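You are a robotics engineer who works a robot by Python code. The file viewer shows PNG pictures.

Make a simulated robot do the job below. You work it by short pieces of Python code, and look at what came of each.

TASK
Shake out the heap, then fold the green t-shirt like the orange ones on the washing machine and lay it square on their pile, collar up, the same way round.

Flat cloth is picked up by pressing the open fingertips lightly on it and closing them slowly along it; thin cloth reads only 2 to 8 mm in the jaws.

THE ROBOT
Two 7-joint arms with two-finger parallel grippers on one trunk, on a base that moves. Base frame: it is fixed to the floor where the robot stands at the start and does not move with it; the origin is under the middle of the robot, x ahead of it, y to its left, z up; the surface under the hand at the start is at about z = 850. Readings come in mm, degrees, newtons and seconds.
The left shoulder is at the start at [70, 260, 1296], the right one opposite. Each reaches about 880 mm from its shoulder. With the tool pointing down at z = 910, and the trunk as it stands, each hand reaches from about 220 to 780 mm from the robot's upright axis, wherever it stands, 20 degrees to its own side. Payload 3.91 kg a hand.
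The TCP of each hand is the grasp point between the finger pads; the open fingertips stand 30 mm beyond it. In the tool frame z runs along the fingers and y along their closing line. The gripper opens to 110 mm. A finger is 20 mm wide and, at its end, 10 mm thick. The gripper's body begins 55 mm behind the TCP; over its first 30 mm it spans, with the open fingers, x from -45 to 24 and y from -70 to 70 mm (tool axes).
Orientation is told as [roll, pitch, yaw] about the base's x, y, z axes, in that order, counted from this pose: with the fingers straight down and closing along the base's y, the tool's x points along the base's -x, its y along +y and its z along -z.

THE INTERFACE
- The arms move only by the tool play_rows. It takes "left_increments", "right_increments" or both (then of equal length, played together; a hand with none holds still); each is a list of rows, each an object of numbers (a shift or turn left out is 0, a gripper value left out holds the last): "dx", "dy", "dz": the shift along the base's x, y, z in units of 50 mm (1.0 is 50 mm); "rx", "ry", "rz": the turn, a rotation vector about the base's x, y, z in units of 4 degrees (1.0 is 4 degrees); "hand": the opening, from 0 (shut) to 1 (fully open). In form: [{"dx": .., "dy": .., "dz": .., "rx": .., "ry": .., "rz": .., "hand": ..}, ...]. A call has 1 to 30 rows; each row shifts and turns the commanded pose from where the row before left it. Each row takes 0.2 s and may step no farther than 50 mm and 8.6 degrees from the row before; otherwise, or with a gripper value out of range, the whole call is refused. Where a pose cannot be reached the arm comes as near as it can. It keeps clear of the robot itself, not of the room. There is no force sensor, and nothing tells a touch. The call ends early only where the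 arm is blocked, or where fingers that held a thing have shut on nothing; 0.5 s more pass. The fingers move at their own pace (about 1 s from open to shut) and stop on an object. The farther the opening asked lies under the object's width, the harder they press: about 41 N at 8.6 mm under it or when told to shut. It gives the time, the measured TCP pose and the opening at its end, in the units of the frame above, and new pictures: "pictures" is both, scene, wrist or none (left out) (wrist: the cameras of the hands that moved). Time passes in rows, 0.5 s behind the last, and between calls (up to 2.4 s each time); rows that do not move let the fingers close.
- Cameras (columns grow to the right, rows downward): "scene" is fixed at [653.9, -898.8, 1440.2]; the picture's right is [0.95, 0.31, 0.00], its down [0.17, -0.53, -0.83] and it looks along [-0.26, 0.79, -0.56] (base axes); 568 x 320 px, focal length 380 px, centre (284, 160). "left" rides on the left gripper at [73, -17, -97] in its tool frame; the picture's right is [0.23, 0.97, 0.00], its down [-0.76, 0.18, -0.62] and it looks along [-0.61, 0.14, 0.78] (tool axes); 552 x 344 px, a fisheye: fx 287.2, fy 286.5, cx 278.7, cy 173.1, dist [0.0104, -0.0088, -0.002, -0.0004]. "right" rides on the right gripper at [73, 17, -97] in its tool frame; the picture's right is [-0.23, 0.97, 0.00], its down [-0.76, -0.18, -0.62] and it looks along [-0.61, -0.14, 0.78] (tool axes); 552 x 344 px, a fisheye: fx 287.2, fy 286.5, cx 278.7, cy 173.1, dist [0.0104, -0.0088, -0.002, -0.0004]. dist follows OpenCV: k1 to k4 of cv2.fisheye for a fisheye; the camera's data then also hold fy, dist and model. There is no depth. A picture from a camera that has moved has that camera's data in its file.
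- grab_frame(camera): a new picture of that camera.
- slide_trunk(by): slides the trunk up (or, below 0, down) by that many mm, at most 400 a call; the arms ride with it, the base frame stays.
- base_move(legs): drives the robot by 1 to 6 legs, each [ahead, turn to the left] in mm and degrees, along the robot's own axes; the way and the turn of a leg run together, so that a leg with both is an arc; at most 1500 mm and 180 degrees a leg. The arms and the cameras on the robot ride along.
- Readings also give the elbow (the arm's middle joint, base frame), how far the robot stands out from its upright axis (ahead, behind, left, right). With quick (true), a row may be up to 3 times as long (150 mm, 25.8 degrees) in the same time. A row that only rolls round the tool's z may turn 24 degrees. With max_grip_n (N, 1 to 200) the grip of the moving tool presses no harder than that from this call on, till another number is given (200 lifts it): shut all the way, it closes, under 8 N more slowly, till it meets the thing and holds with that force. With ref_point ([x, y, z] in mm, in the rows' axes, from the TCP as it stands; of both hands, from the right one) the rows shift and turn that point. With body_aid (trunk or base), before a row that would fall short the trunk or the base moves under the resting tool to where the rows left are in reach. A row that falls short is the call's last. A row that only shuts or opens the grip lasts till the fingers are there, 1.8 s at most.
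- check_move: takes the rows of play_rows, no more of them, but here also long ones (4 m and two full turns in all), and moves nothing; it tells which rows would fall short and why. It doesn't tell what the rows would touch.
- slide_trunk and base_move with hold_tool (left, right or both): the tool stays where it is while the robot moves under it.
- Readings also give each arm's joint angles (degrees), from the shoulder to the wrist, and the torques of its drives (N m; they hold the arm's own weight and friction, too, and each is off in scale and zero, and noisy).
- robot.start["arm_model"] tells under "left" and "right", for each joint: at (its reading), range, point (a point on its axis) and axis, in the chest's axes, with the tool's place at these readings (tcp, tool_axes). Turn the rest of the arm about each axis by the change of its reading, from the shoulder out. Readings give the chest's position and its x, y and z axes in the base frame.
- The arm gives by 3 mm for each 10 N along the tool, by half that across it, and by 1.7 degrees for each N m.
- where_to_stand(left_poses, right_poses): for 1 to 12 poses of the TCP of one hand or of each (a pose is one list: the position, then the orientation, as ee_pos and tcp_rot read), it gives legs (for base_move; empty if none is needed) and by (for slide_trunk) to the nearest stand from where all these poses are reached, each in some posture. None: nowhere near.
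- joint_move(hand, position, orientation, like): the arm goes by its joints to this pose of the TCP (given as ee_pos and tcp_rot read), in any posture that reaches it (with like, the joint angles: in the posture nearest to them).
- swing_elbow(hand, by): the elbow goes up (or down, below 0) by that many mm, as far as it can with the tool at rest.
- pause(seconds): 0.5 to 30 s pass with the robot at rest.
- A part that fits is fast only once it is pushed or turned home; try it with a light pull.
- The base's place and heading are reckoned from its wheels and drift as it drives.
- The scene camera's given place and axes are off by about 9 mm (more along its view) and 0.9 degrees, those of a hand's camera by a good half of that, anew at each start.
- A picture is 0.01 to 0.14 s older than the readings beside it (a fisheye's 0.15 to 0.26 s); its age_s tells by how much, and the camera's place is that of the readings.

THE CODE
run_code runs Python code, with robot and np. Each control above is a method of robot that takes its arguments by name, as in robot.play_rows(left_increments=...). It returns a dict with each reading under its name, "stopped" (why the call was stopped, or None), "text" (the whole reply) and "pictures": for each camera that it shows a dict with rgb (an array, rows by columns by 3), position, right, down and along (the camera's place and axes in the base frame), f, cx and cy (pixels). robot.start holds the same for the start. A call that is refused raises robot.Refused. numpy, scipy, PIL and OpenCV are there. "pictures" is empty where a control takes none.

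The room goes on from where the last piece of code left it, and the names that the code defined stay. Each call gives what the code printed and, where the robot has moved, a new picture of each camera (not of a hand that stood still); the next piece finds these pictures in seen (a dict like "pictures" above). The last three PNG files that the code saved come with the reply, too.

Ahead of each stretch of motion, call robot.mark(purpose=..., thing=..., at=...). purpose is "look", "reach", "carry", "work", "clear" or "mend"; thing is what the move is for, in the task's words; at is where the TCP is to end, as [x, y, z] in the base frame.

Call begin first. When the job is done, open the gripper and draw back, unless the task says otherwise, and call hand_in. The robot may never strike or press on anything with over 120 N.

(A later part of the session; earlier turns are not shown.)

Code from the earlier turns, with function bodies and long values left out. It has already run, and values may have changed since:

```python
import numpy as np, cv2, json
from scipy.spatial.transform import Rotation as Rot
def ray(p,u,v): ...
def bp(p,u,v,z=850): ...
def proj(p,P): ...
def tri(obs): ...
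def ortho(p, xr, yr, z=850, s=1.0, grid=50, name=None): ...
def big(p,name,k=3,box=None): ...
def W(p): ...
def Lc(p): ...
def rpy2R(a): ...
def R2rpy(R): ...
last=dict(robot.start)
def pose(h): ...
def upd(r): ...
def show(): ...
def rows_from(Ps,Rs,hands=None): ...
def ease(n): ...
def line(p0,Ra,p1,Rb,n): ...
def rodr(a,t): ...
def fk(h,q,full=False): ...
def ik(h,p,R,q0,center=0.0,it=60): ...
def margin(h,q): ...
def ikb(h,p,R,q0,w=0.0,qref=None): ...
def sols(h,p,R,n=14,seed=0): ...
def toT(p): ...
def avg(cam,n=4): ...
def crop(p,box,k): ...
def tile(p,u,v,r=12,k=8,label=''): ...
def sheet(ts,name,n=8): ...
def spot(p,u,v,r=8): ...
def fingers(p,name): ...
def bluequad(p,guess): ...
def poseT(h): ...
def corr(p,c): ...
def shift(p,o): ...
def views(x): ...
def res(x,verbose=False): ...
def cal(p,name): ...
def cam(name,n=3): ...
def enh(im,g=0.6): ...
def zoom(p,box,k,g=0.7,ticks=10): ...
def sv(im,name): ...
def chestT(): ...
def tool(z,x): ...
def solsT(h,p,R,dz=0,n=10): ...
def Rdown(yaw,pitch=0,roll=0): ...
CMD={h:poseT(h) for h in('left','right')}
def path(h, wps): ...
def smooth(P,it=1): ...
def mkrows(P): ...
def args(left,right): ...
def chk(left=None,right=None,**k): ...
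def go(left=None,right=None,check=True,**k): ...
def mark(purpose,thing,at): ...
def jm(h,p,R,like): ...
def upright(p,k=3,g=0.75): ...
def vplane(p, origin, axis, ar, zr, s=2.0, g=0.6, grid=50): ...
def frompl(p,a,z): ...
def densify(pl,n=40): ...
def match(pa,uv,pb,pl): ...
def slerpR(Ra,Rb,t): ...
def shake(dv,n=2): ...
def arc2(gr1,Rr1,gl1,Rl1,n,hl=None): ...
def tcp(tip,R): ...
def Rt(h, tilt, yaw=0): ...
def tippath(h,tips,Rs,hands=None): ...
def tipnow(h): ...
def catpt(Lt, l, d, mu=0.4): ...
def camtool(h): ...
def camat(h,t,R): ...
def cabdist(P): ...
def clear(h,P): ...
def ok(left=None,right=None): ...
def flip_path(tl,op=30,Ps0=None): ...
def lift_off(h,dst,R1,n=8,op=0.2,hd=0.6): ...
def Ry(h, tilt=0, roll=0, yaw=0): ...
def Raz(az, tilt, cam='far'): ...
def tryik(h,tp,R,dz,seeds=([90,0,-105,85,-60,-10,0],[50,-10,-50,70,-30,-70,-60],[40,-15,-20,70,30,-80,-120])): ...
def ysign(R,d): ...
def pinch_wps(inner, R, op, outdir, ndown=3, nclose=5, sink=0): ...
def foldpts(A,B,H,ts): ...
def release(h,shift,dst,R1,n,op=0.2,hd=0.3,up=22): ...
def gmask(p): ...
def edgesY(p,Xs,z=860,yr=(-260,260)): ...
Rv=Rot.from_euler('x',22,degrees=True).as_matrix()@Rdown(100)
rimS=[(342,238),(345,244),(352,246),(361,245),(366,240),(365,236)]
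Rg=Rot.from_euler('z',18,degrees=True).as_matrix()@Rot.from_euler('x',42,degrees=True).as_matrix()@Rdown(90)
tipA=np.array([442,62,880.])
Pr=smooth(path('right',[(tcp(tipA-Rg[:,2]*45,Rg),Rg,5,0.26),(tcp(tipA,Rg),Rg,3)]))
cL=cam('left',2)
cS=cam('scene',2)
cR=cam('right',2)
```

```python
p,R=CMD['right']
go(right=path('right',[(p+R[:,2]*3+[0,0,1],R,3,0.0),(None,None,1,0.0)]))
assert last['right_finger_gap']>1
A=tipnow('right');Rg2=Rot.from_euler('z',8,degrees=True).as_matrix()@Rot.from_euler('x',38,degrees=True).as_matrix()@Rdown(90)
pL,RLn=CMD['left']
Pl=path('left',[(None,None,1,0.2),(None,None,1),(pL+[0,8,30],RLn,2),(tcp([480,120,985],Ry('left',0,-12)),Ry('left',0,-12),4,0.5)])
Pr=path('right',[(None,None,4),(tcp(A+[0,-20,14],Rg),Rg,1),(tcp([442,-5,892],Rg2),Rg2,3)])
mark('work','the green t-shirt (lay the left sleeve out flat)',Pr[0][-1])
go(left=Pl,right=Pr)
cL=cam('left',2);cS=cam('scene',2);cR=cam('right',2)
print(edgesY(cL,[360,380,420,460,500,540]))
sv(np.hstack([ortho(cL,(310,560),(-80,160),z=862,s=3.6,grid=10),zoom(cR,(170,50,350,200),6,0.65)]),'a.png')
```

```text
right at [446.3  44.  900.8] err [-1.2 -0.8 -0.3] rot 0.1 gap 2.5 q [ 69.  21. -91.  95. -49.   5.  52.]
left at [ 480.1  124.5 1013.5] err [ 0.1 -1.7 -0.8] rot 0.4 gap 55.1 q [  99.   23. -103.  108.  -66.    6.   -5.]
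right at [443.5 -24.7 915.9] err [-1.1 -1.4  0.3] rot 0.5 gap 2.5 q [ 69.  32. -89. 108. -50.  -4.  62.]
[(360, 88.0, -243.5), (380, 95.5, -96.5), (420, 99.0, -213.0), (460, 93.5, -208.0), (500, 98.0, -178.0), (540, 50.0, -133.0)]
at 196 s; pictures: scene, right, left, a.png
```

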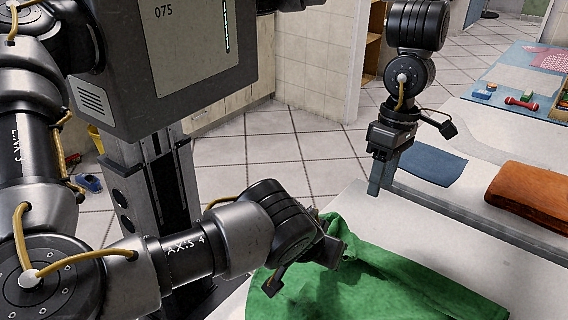

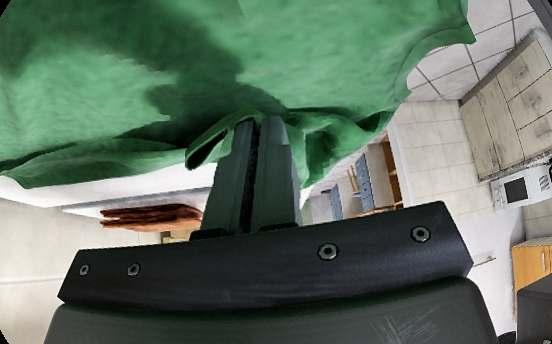

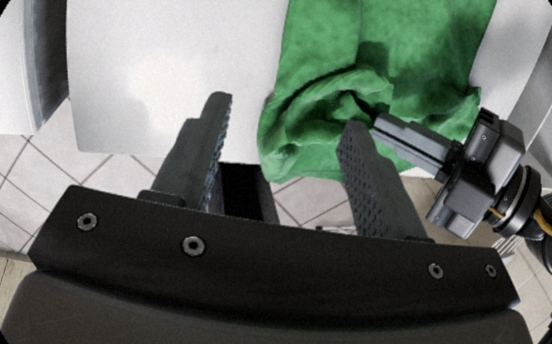

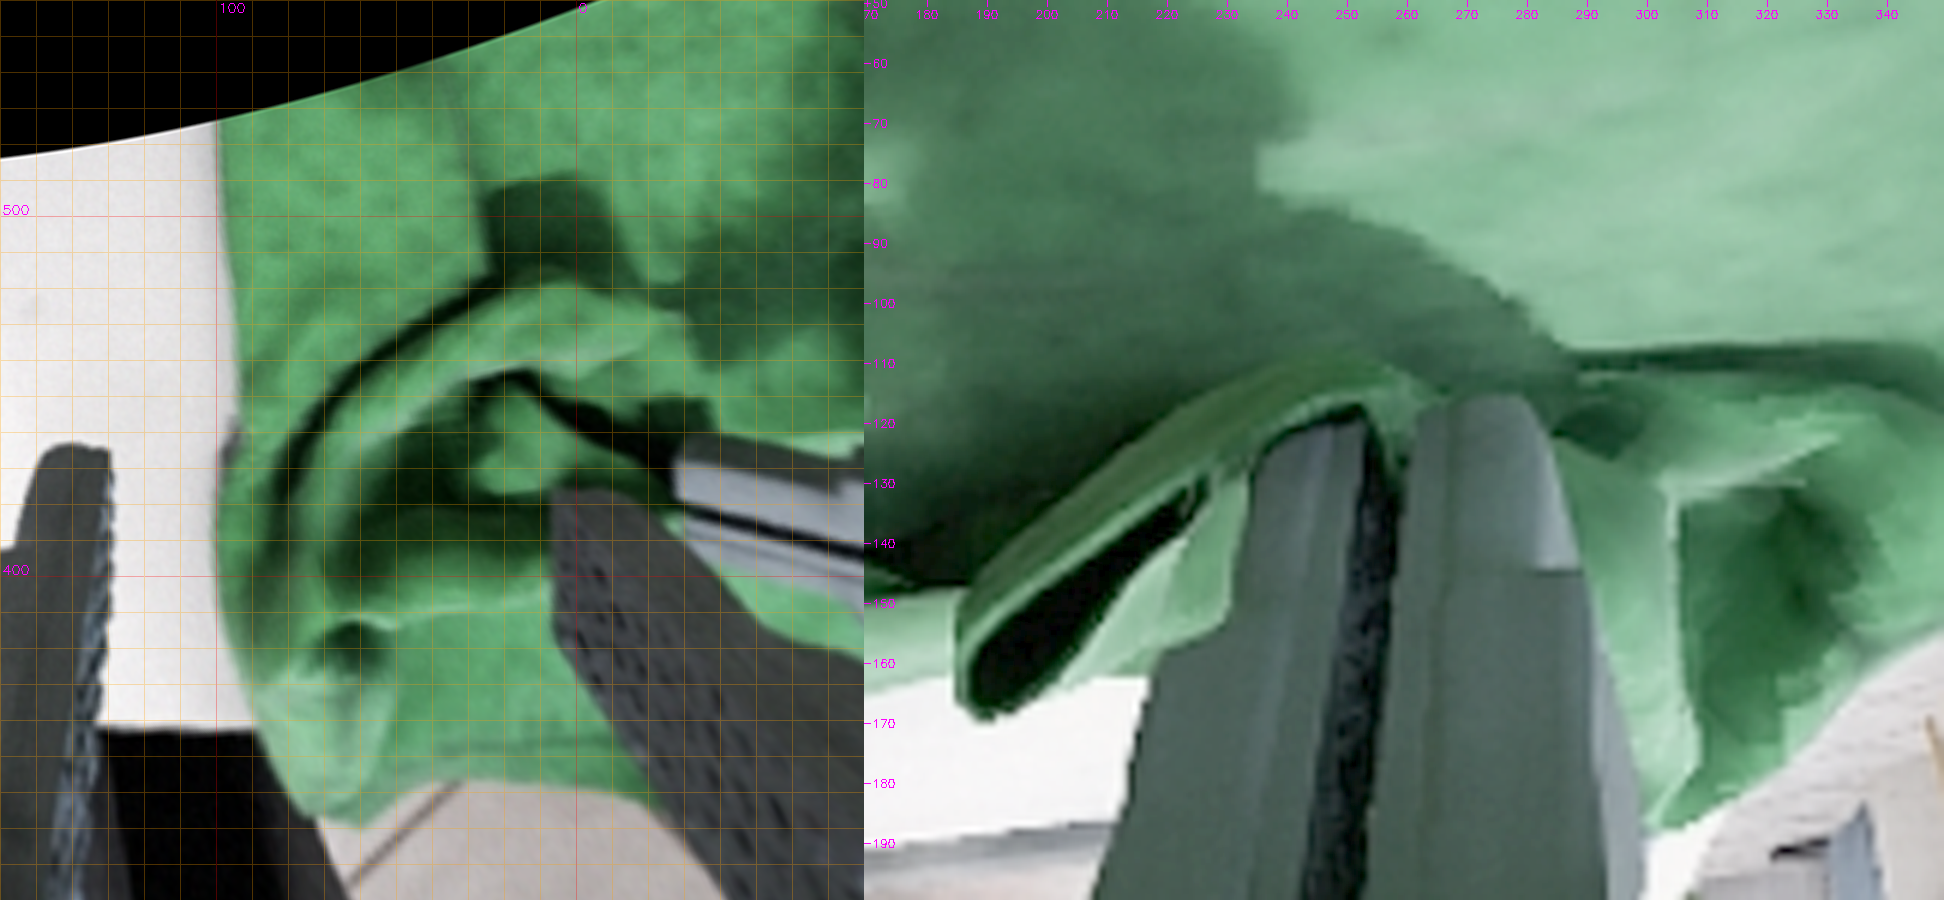

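```python
Rg3=Rot.from_euler('x',25,degrees=True).as_matrix()@Rdown(90)
RvL=Rot.from_euler('x',-25,degrees=True).as_matrix()@Rdown(-100)
Pr=smooth(path('right',[(None,None,2),(tcp([440,20,945],Rg2),Rg2,3),(tcp([438,75,1000],Rg3),Rg3,5)]))
Pl=path('left',[(tcp([470,250,980],RvL),RvL,10,0.6)])
mark('mend','the green t-shirt (hang the left sleeve out straight)',Pr[0][-1])
go(left=Pl,right=Pr)
cL=cam('left',3);cS=cam('scene',3);cR=cam('right',2)
sv(np.hstack([np.ascontiguousarray(enh(crop(cL,(190,70,390,220),5),0.65)[::-1,::-1]),np.ascontiguousarray(enh(crop(cR,(180,40,360,190),5),0.65)[::-1,::-1])]),'a.png')
```

```text
Traceback (most recent call last):
  File "code94", line 7, in <module>
    go(left=Pl,right=Pr)
    ~~^^^^^^^^^^^^^^^^^^
  File "code16", line 35, in go
    r=upd(robot.play_rows(**kw,**k))
          ~~~~~~~~~~~~~~~^^^^^^^^^^
Refused: row 2 steps farther than a row can; nothing moved
at 196 s; pictures: scene
```

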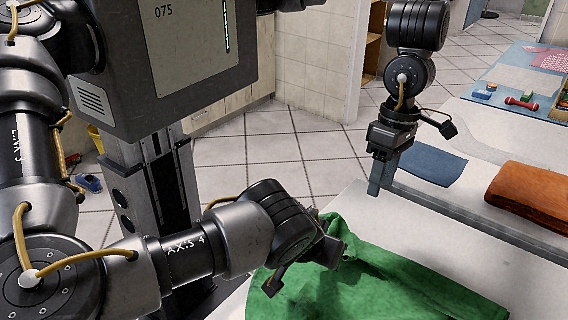

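```python
Pr=smooth(path('right',[(None,None,3),(tcp([440,20,945],Rg2),Rg2,4),(tcp([438,75,1000],Rg3),Rg3,5)]))
Pl=path('left',[(tcp([470,250,980],RvL),RvL,12,0.6)])
go(left=Pl,right=Pr)
cL=cam('left',3);cS=cam('scene',3);cR=cam('right',2)
sv(np.hstack([np.ascontiguousarray(enh(crop(cL,(190,70,390,220),5),0.65)[::-1,::-1]),np.ascontiguousarray(enh(crop(cR,(180,40,360,190),5),0.65)[::-1,::-1])]),'a.png')
```

```text
left at [ 470.4  261.8 1005.9] err [ 0.4 -0.9 -1.3] rot 0.4 gap 66.2 q [ 93.  50. -98. 112. -62.  12.  52.]
right at [ 436.3   61.7 1027.4] err [-1.7 -0.6  0.2] rot 0.3 gap 2.5 q [ 88.  12. -87. 110. -69.  -5.  98.]
at 199 s; pictures: scene, right, left, a.png
```

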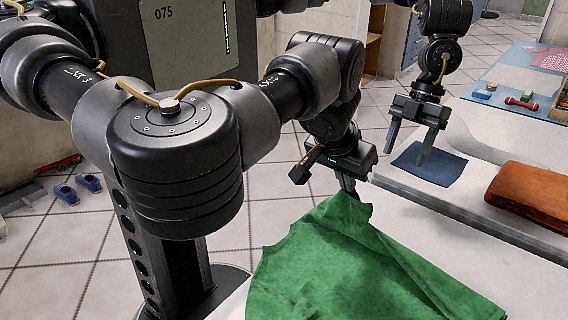

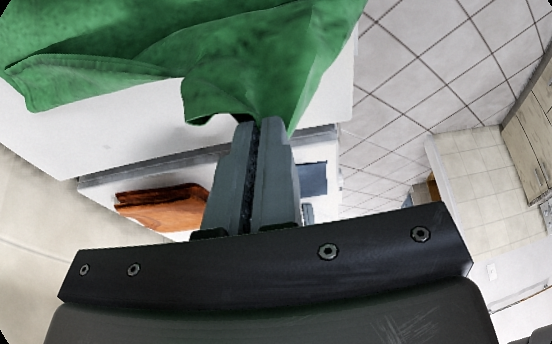

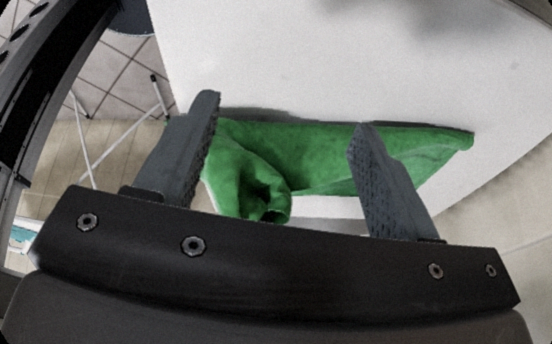

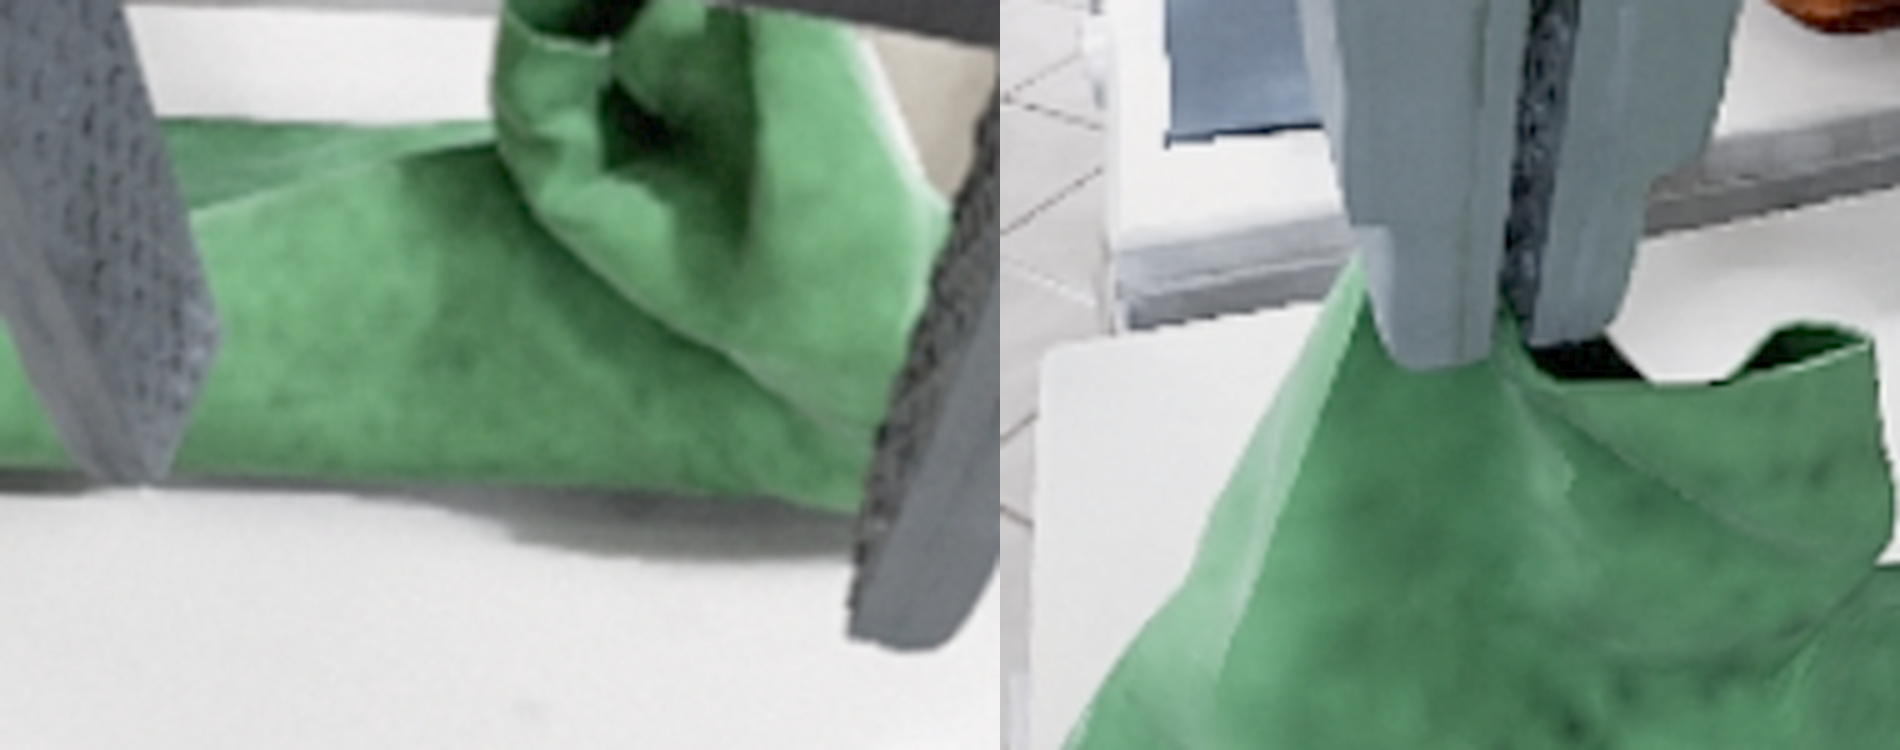

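```python
show()
cS=cam('scene',3); cL=cam('left',3); cR=cam('right',3)
sv(enh(cS['rgb']) if False else cS['rgb'],'s.png'); sv(cL['rgb'],'l.png'); sv(cR['rgb'],'r.png')
```

```text
left T [ 470.4  261.8 1005.9] rpyT [   4.3  -24.8 -100.7] gap 66.2 q [92.6, 50.2, -97.9, 111.9, -62.1, 12.0, 52.1] elbT [ 314.  550. 1275.]
right T [ 436.3   61.7 1027.4] rpyT [  0.  -25.   90.3] gap 2.5 q [88.1, 11.9, -86.6, 110.0, -68.7, -4.8, 98.4] elbT [ 452. -284. 1257.]
base [154.8, -244.8, -18.7] chest [155.0, -245.6, 1267.2] t 198.7
at 199 s; pictures: s.png, l.png, r.png
```

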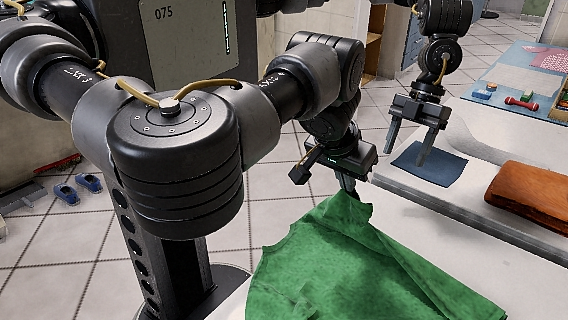

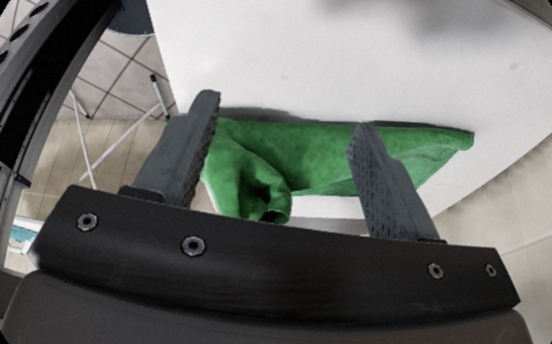

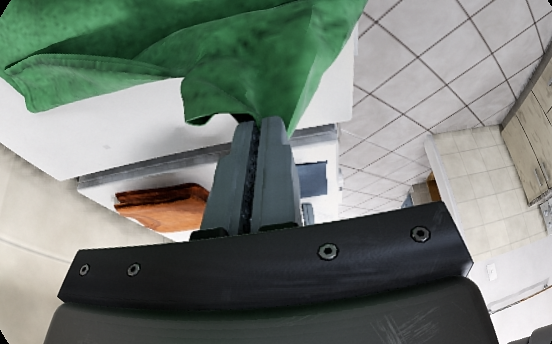

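```python
print(edgesY(cL,[380,420,460,500,600,700]))
mark('work','left sleeve of the green t-shirt',[442,-25,880])
tips=[np.array(t,float) for t in [(439,55,995),(440,30,980),(441,8,957),(441,-8,930),(442,-17,905),(442,-21,889),(442,-22,884)]]
P=tippath('right',tips,[Rg3]*len(tips))
r=go(right=P)
cS=cam('scene',3); cL=cam('left',3); cR=cam('right',3)
print(edgesY(cL,[380,420,460,500,600,700]))
sv(zoom(cS,(230,130,520,320),3),'s.png'); sv(zoom(cL,(150,60,500,240),3),'l.png'); sv(cR['rgb'],'r.png')
```

```text
[(380, 33.0, -260.0), (420, 91.0, -260.0), (460, 89.5, -241.5), (500, 89.5, -260.0), (600, 99.0, -129.0), (700, 106.0, -38.0)]
right at [441.1 -36.1 910.7] err [-0.9 -1.5 -0.5] rot 0.3 gap 2.5 q [ 75.  27. -92. 111. -60. -13.  79.]
[(380, 35.0, -140.0), (420, 98.0, -106.5), (460, 93.5, -200.5), (500, 95.0, -171.5), (600, 101.0, -134.5), (700, 100.5, -39.0)]
at 201 s; pictures: scene, right, s.png, l.png, r.png
```

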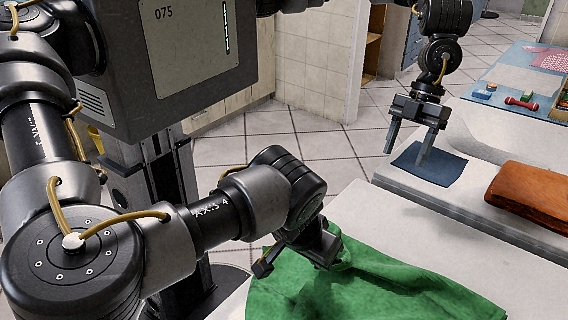

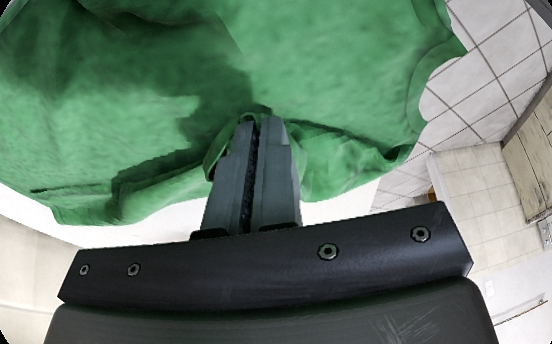

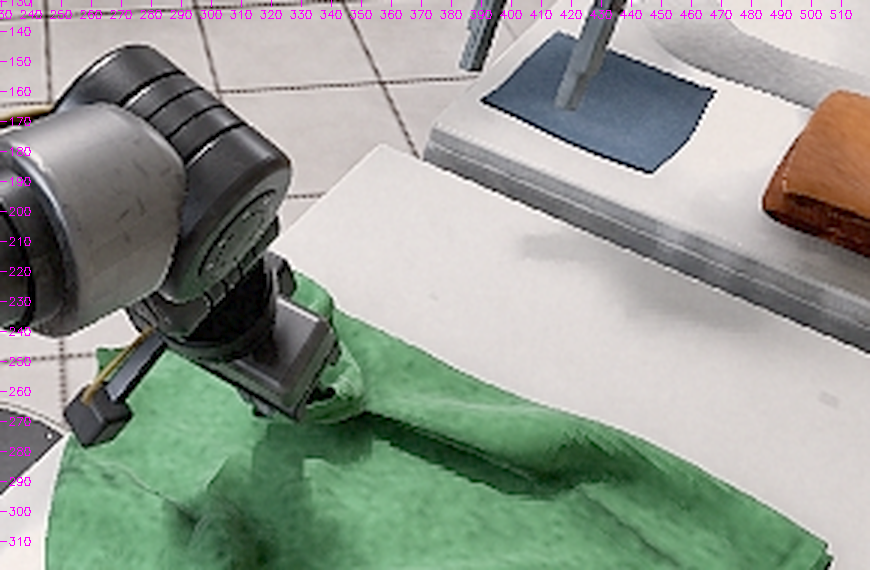

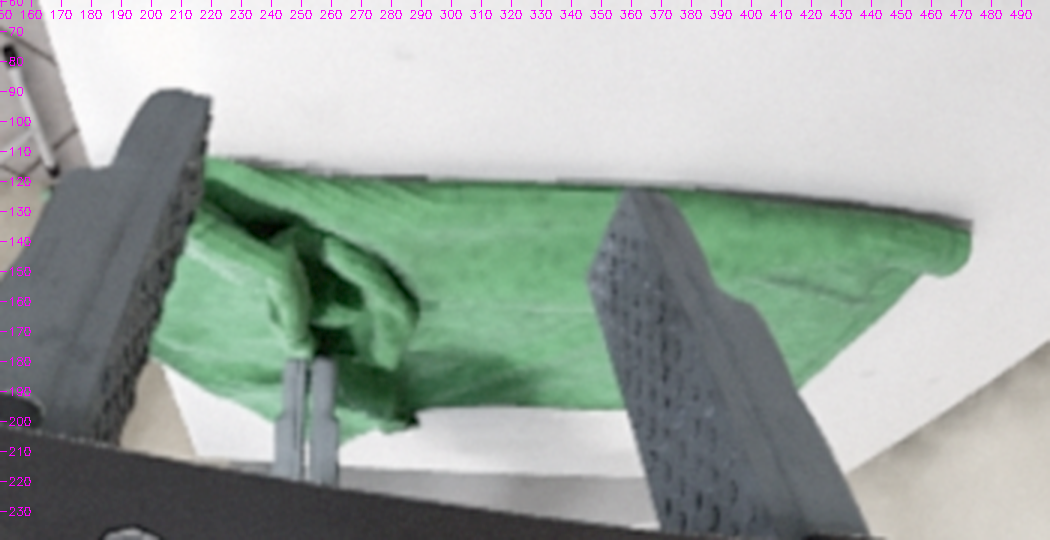

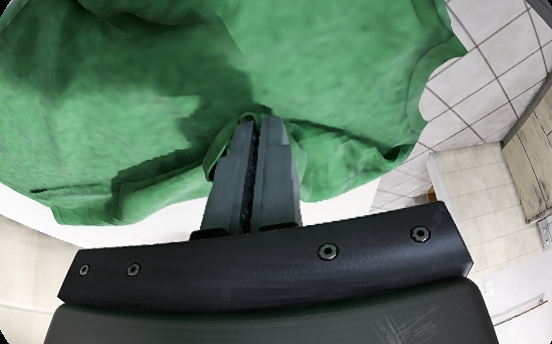

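```python
cL=cam('left',6)
sv(zoom(cL,(190,95,320,215),7,g=0.6),'l.png'); sv(zoom(cS,(280,205,380,290),8,g=0.7),'s.png'); sv(zoom(cR,(150,80,440,230),3),'r.png')
for uv in [(256,178),(283,180),(288,162),(255,128),(262,140),(240,137),(220,122)]:
    print(uv,[bp(cL,*uv,z).round(0) for z in (865,880,895)])
```

```text
(256, 178) [array([442., -58., 865.]), array([444., -26., 880.]), array([445.,   5., 895.])]
(283, 180) [array([486., -61., 865.]), array([484., -29., 880.]), array([482.,   3., 895.])]
(288, 162) [array([489.,   0., 865.]), array([487.,  28., 880.]), array([485.,  55., 895.])]
(255, 128) [array([443.,  80., 865.]), array([445., 102., 880.]), array([446., 123., 895.])]
(262, 140) [array([452.,  55., 865.]), array([452.,  78., 880.]), array([453., 101., 895.])]
(240, 137) [array([424.,  59., 865.]), array([427.,  82., 880.]), array([430., 105., 895.])]
(220, 122) [array([403.,  90., 865.]), array([407., 110., 880.]), array([412., 131., 895.])]
at 201 s; pictures: l.png, s.png, r.png
```

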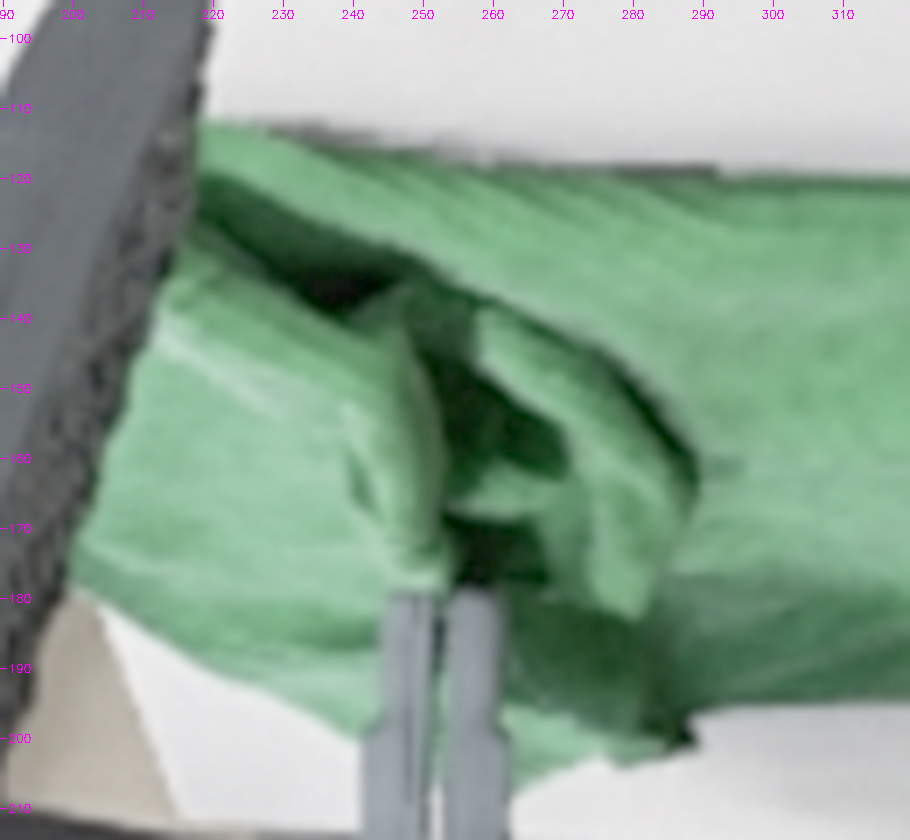

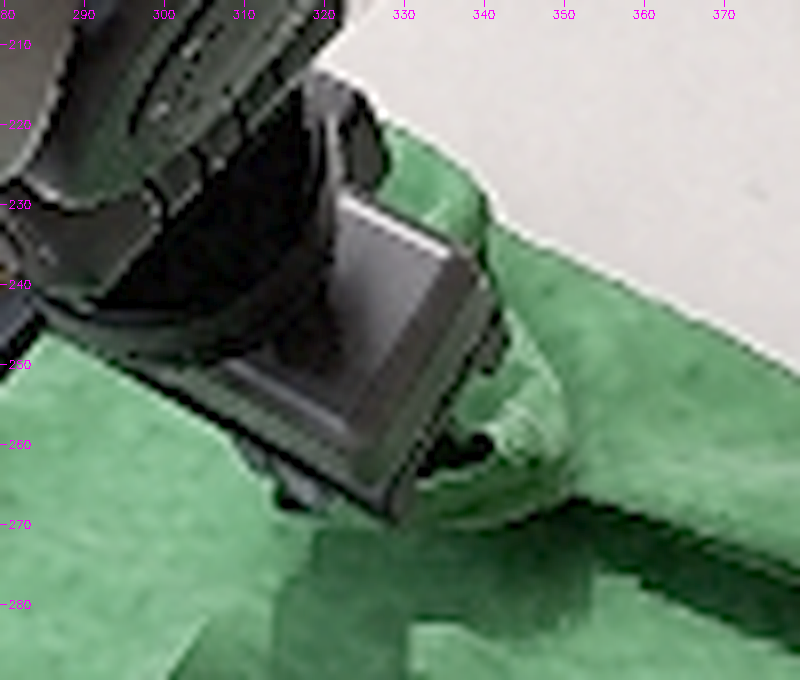

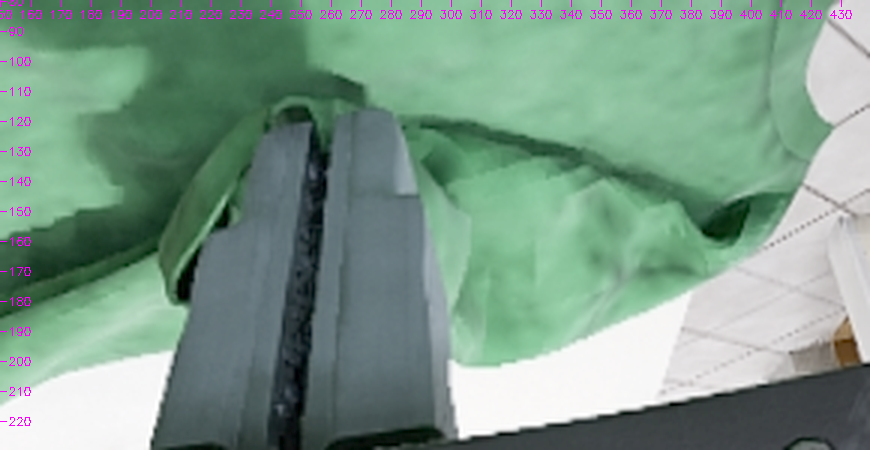

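```python
tips=[np.array(t,float) for t in [(444,-28,878),(446,-34,872),(446,-35,870)]]
P=tippath('right',tips,[Rg3]*len(tips))
r=go(right=P)
cS=cam('scene',3); cL=cam('left',5); cR=cam('right',3)
print(edgesY(cL,[405,420,440,460,500,600,700]))
sv(zoom(cL,(190,95,320,215),7,g=0.6),'l.png'); sv(zoom(cS,(280,205,380,290),8,g=0.7),'s.png'); sv(zoom(cR,(150,80,440,230),3),'r.png')
```

```text
right at [444.1 -49.  896.7] err [-1.9 -1.3 -0.5] rot 0.3 gap 2.5 q [ 73.  29. -94. 110. -58. -13.  76.]
[(405, 96.0, -168.5), (420, 93.0, -147.5), (440, 92.0, -59.0), (460, 93.5, -199.5), (500, 95.5, -171.0), (600, 101.0, -128.5), (700, 99.0, -39.5)]
at 202 s; pictures: scene, right, l.png, s.png, r.png
```

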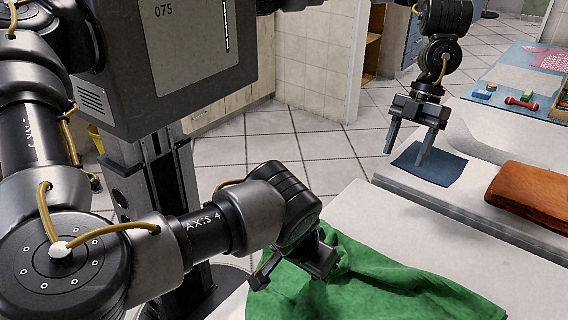

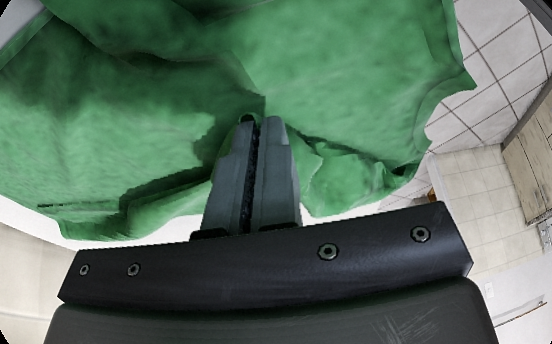

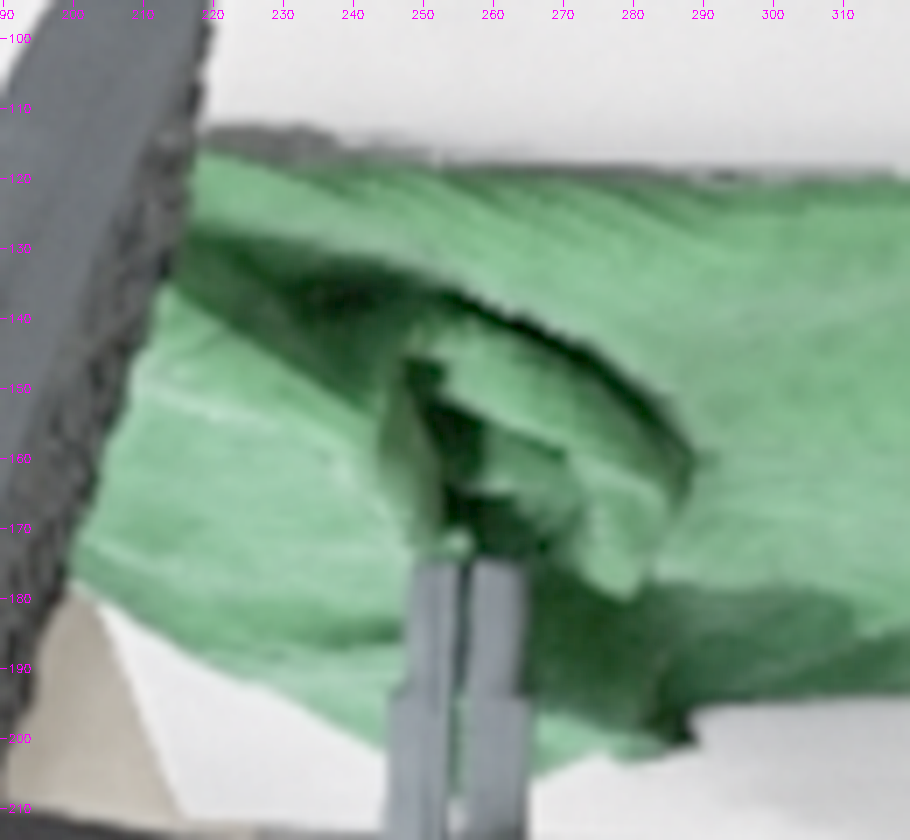

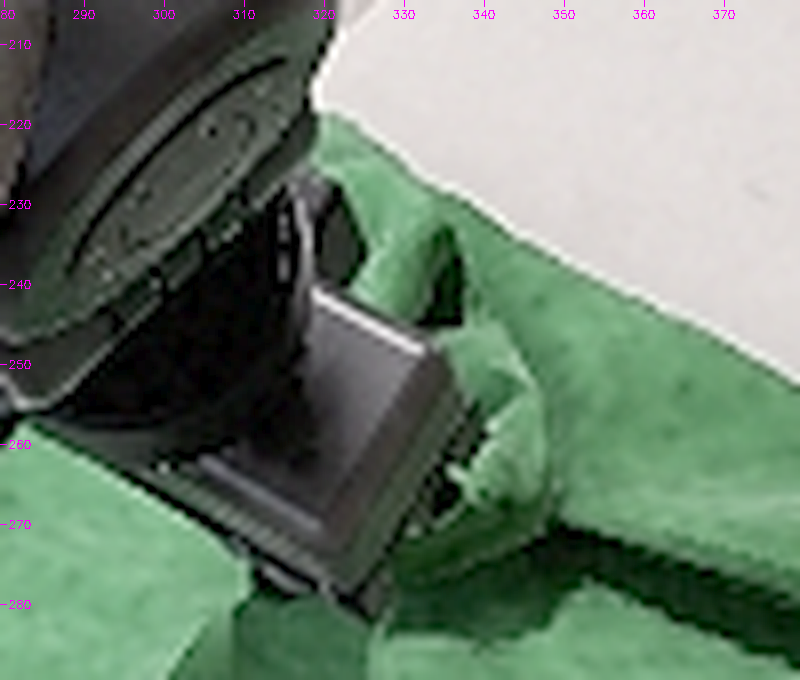

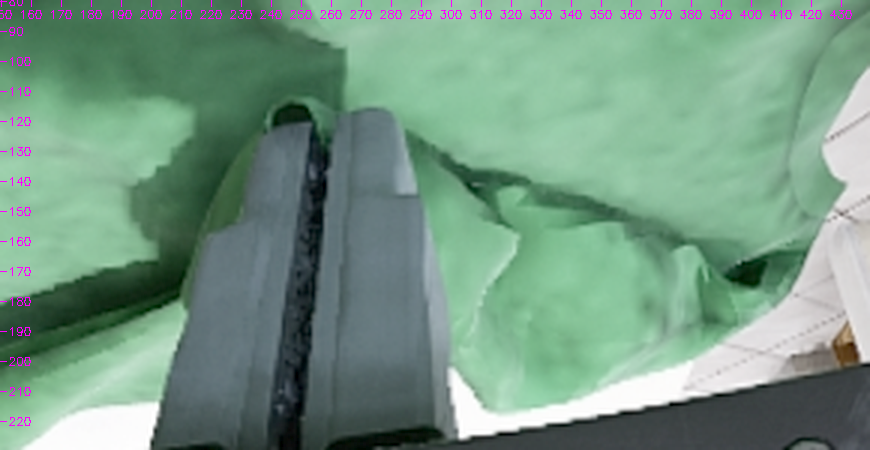

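```python
RfR=Ry('right',24,0,2)
print(np.degrees(Rot.from_matrix(RfR@Rg3.T).magnitude()))
mark('clear','left sleeve of the green t-shirt',[445,-50,930])
p,R=CMD['right']
P=path('right',[(p+[0,3,0],R,1),(None,None,1,0.18),(None,None,1),(p+[0,-4,25],R,1),(p+[10,-15,55],R,1)])
r=go(right=P)
mark('reach','right hem corner of the green t-shirt',[700,-125,975])
P=path('right',[(tcp(np.array([700,-130,960.]),RfR),RfR,15,0.45)])
print(clear('right',P))
r=go(right=P)
cS=cam('scene',3); cL=cam('left',5); cR=cam('right',3)
print(edgesY(cL,[405,420,440,460,500,600,700]))
sv(zoom(cS,(230,190,520,320),3),'s.png'); sv(zoom(cL,(150,60,500,240),3),'l.png'); sv(cR['rgb'],'r.png')
```

```text
101.5877393685175
right at [454.2 -64.  952.6] err [-1.8 -1.3  0.4] rot 0.3 gap 19.4 q [ 79.  31. -90. 114. -63.  -8.  80.]
[220. 212. 197. 183. 170. 158. 149. 140. 133. 128. 124. 122. 121. 122. 124. 126.]
right at [ 686.1 -131.7  986.7] err [-1.7 -1.2 -0.7] rot 0.5 gap 50.4 q [  98.   16. -115.   77.  -58.   -8.  -29.]
[(405, 97.5, -173.0), (420, 96.0, -188.0), (440, 93.5, -228.5), (460, 93.5, -200.5), (500, 95.0, -176.5), (600, 102.5, -129.0), (700, 103.0, -39.0)]
at 208 s; pictures: scene, right, s.png, l.png, r.png
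```

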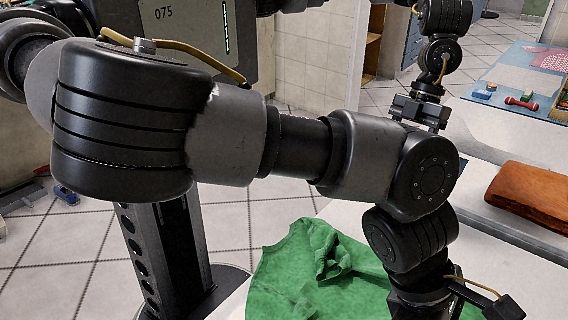

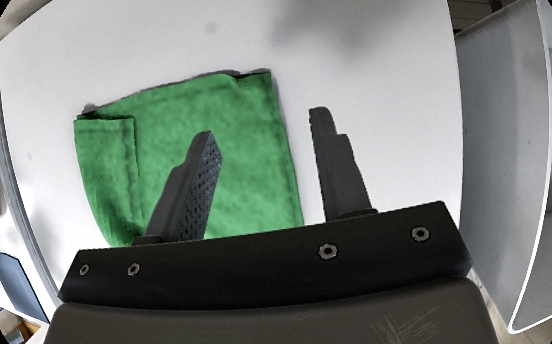

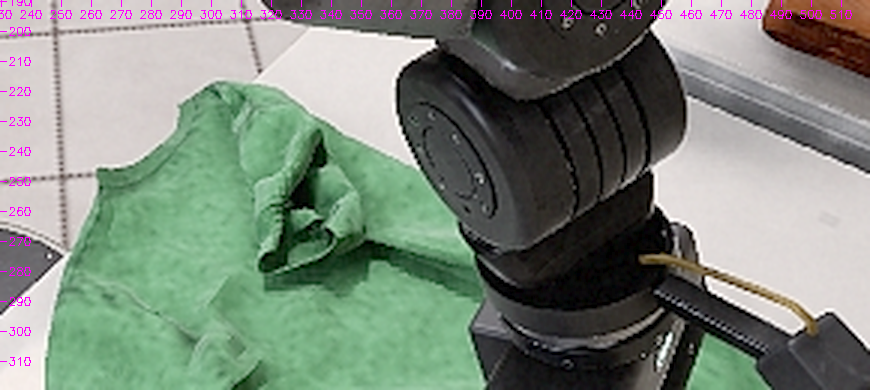

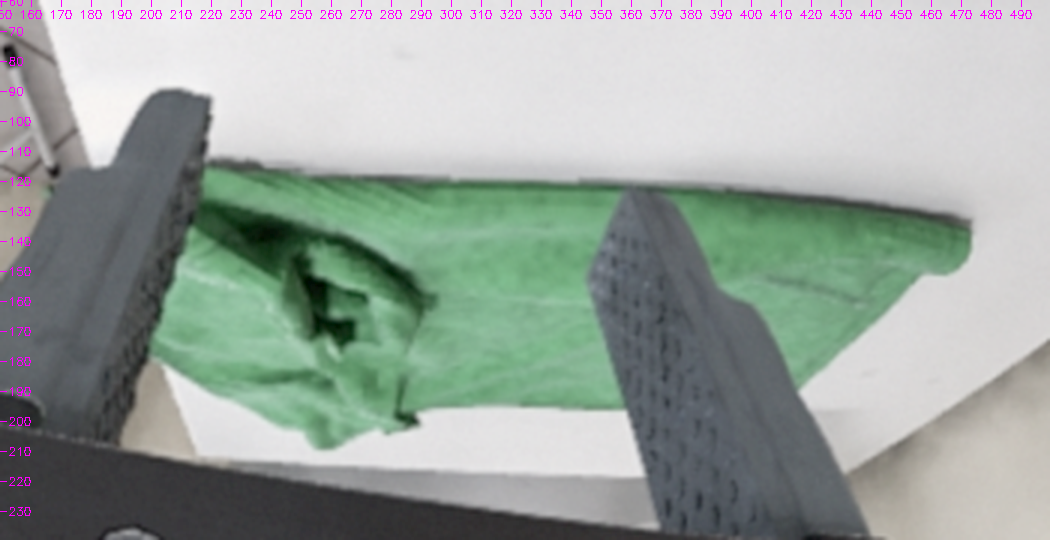

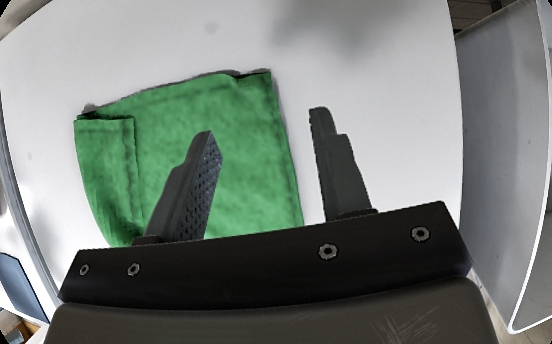

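```python
cS=cam('scene',8)
sv(zoom(cS,(280,205,375,300),9,g=0.7),'s.png')
sv(ortho(cS,(300,620),(-260,160),865,2.2,50),'o.png')
sv(ortho(cR,(540,800),(-200,160),860,2.6,50),'r.png')
```

```text
at 208 s; pictures: s.png, o.png, r.png
```

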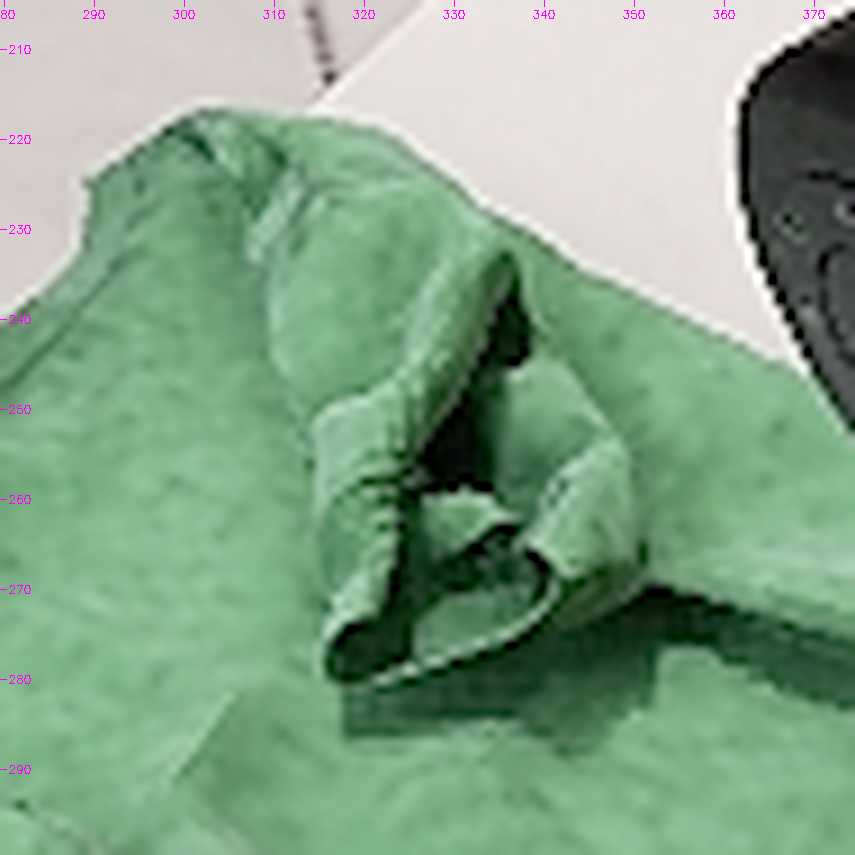

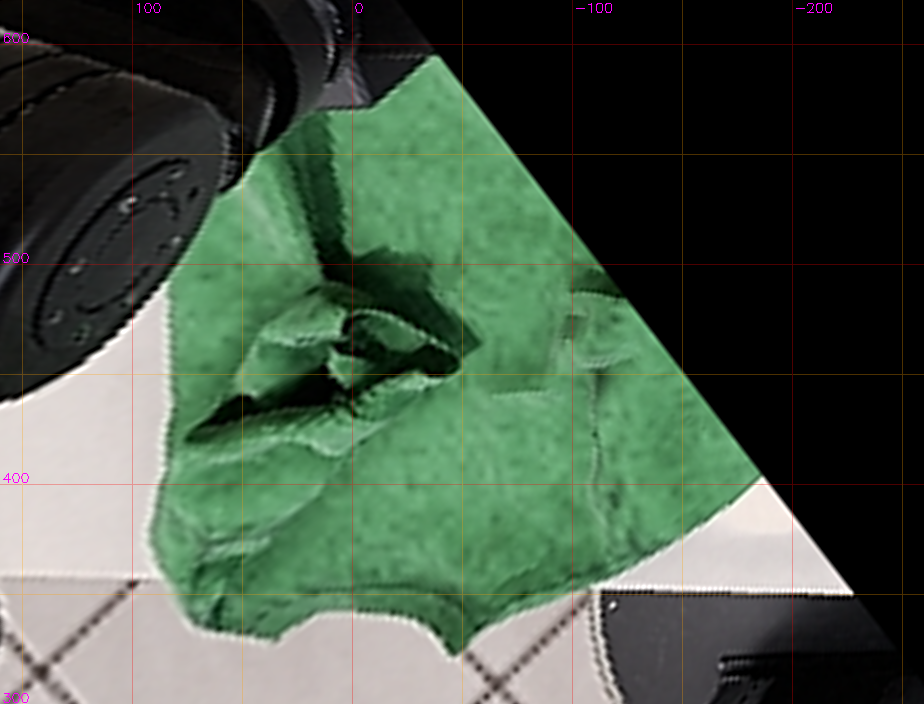

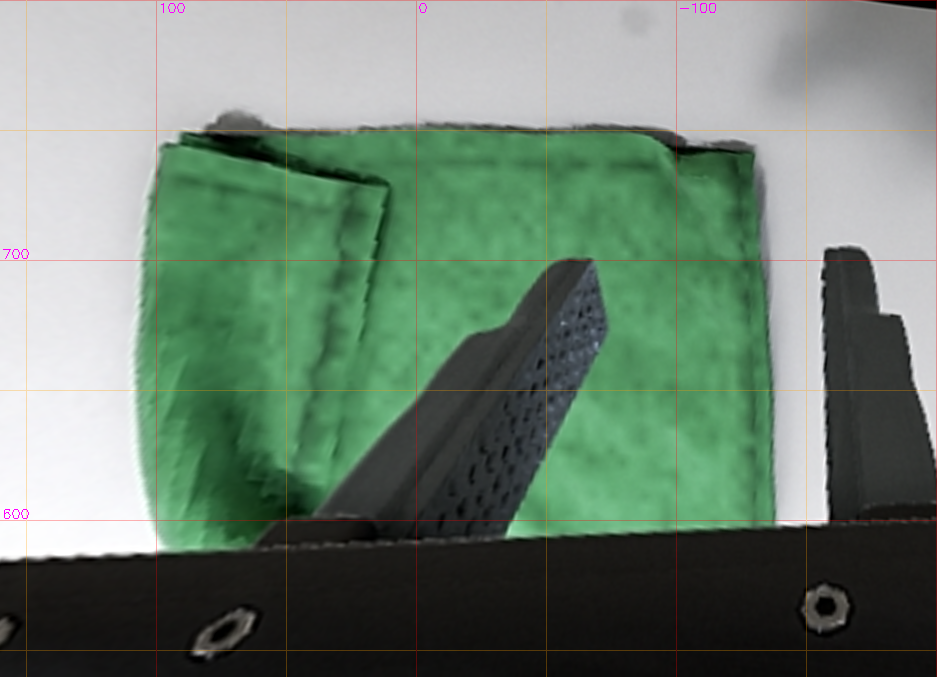

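```python
show()
def Rfar(az,tilt,lean=None):
    # camera toward azimuth az, fingers tilted toward azimuth lean (default az)
    lean=az if lean is None else lean
    ax=np.array([np.sin(np.radians(lean)),-np.cos(np.radians(lean)),0])
    return Rot.from_rotvec(ax*np.radians(tilt)).as_matrix()@Rdown(180+az)
R=Rfar(-46,20);print(R.round(2))
for tilt in (10,20,30):
    R=Rfar(-46,tilt)
    P=path('left',[(tcp(np.array([425,-200,940.]),R),R,18),(tcp(np.array([434,-212,855.]),R),R,3)])
    print(tilt);print(chk(P,None))
```

```text
left T [ 470.2  261.8 1005.8] rpyT [   4.3  -24.7 -100.8] gap 66.2 q [92.6, 50.3, -97.9, 111.9, -62.1, 12.0, 51.9] elbT [ 313.  551. 1275.]
right T [ 686.1 -131.7  986.7] rpyT [  -0.1   24.  -177.5] gap 50.4 q [98.2, 16.0, -115.1, 76.9, -57.8, -8.3, -28.6] elbT [ 446. -314. 1308.]
base [154.8, -244.8, -18.7] chest [154.9, -246.0, 1267.7] t 207.5
[[ 0.7 -0.7  0.2]
 [-0.7 -0.7 -0.2]
 [ 0.3  0.  -0.9]]
10
CHECK: left hand would fall short: row 17, 18, 20, 21 (row 17: joint 2, 5 at its end (1 is at the shoulder); short by 6.0 mm and 2.0 degrees; no clear posture reaches the last pose from here; it does with the tool turned by [-14.0, -6.0, 0.0] degrees about the base axes; with body_aid the robot looks for a place from which the rows are in reach)
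left hand would fall short: row 17, 18, 20, 21 (row 17: joint 2, 5 at its end (1 is at the shoulder); short by 6.0 mm and 2.0 degrees; no clear posture reaches the last pose from here; it does with the tool turned by [-14.0, -6.0, 0.0] degrees about the base axes; with body_aid the robot looks for a place from which the rows are in reach)
20
CHECK: left hand would fall short: row 19, 21 (row 19: the arm would meet the robot's body; short by 10.0 mm and 0.0 degrees; no clear posture reaches the last pose from here; it does with the tool turned by [-14.0, -6.0, 0.0] degrees about the base axes; with body_aid the robot looks for a place from which the rows are in reach)
left hand would fall short: row 19, 21 (row 19: the arm would meet the robot's body; short by 10.0 mm and 0.0 degrees; no clear posture reaches the last pose from here; it does with the tool turned by [-14.0, -6.0, 0.0] degrees about the base axes; with body_aid the robot looks for a place from which the rows are in reach)
30
CHECK: every row is in reach
every row is in reach
at 208 s; pictures: scene
```

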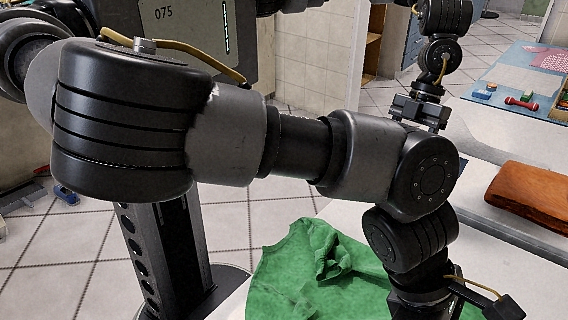

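```python
Rs0=Rfar(-46,30)
mark('reach','right sleeve of the green t-shirt',[415,-190,965])
P=path('left',[(tcp(np.array([412,-185,940.]),Rs0),Rs0,19,0.4)])
print(clear('left',P).min())
r=go(left=P)
cL=cam('left',5)
sv(cL['rgb'],'l.png'); sv(ortho(cL,(330,580),(-290,-40),858,3.4,25),'o.png')
```

```text
137.0
left at [ 400.8 -176.   964.4] err [-0.8 -1.8 -1.6] rot 0.3 gap 44.3 q [  94.  -22. -108.   97.  -59.  -26.  -22.]
at 212 s; pictures: scene, left, l.png, o.png
```

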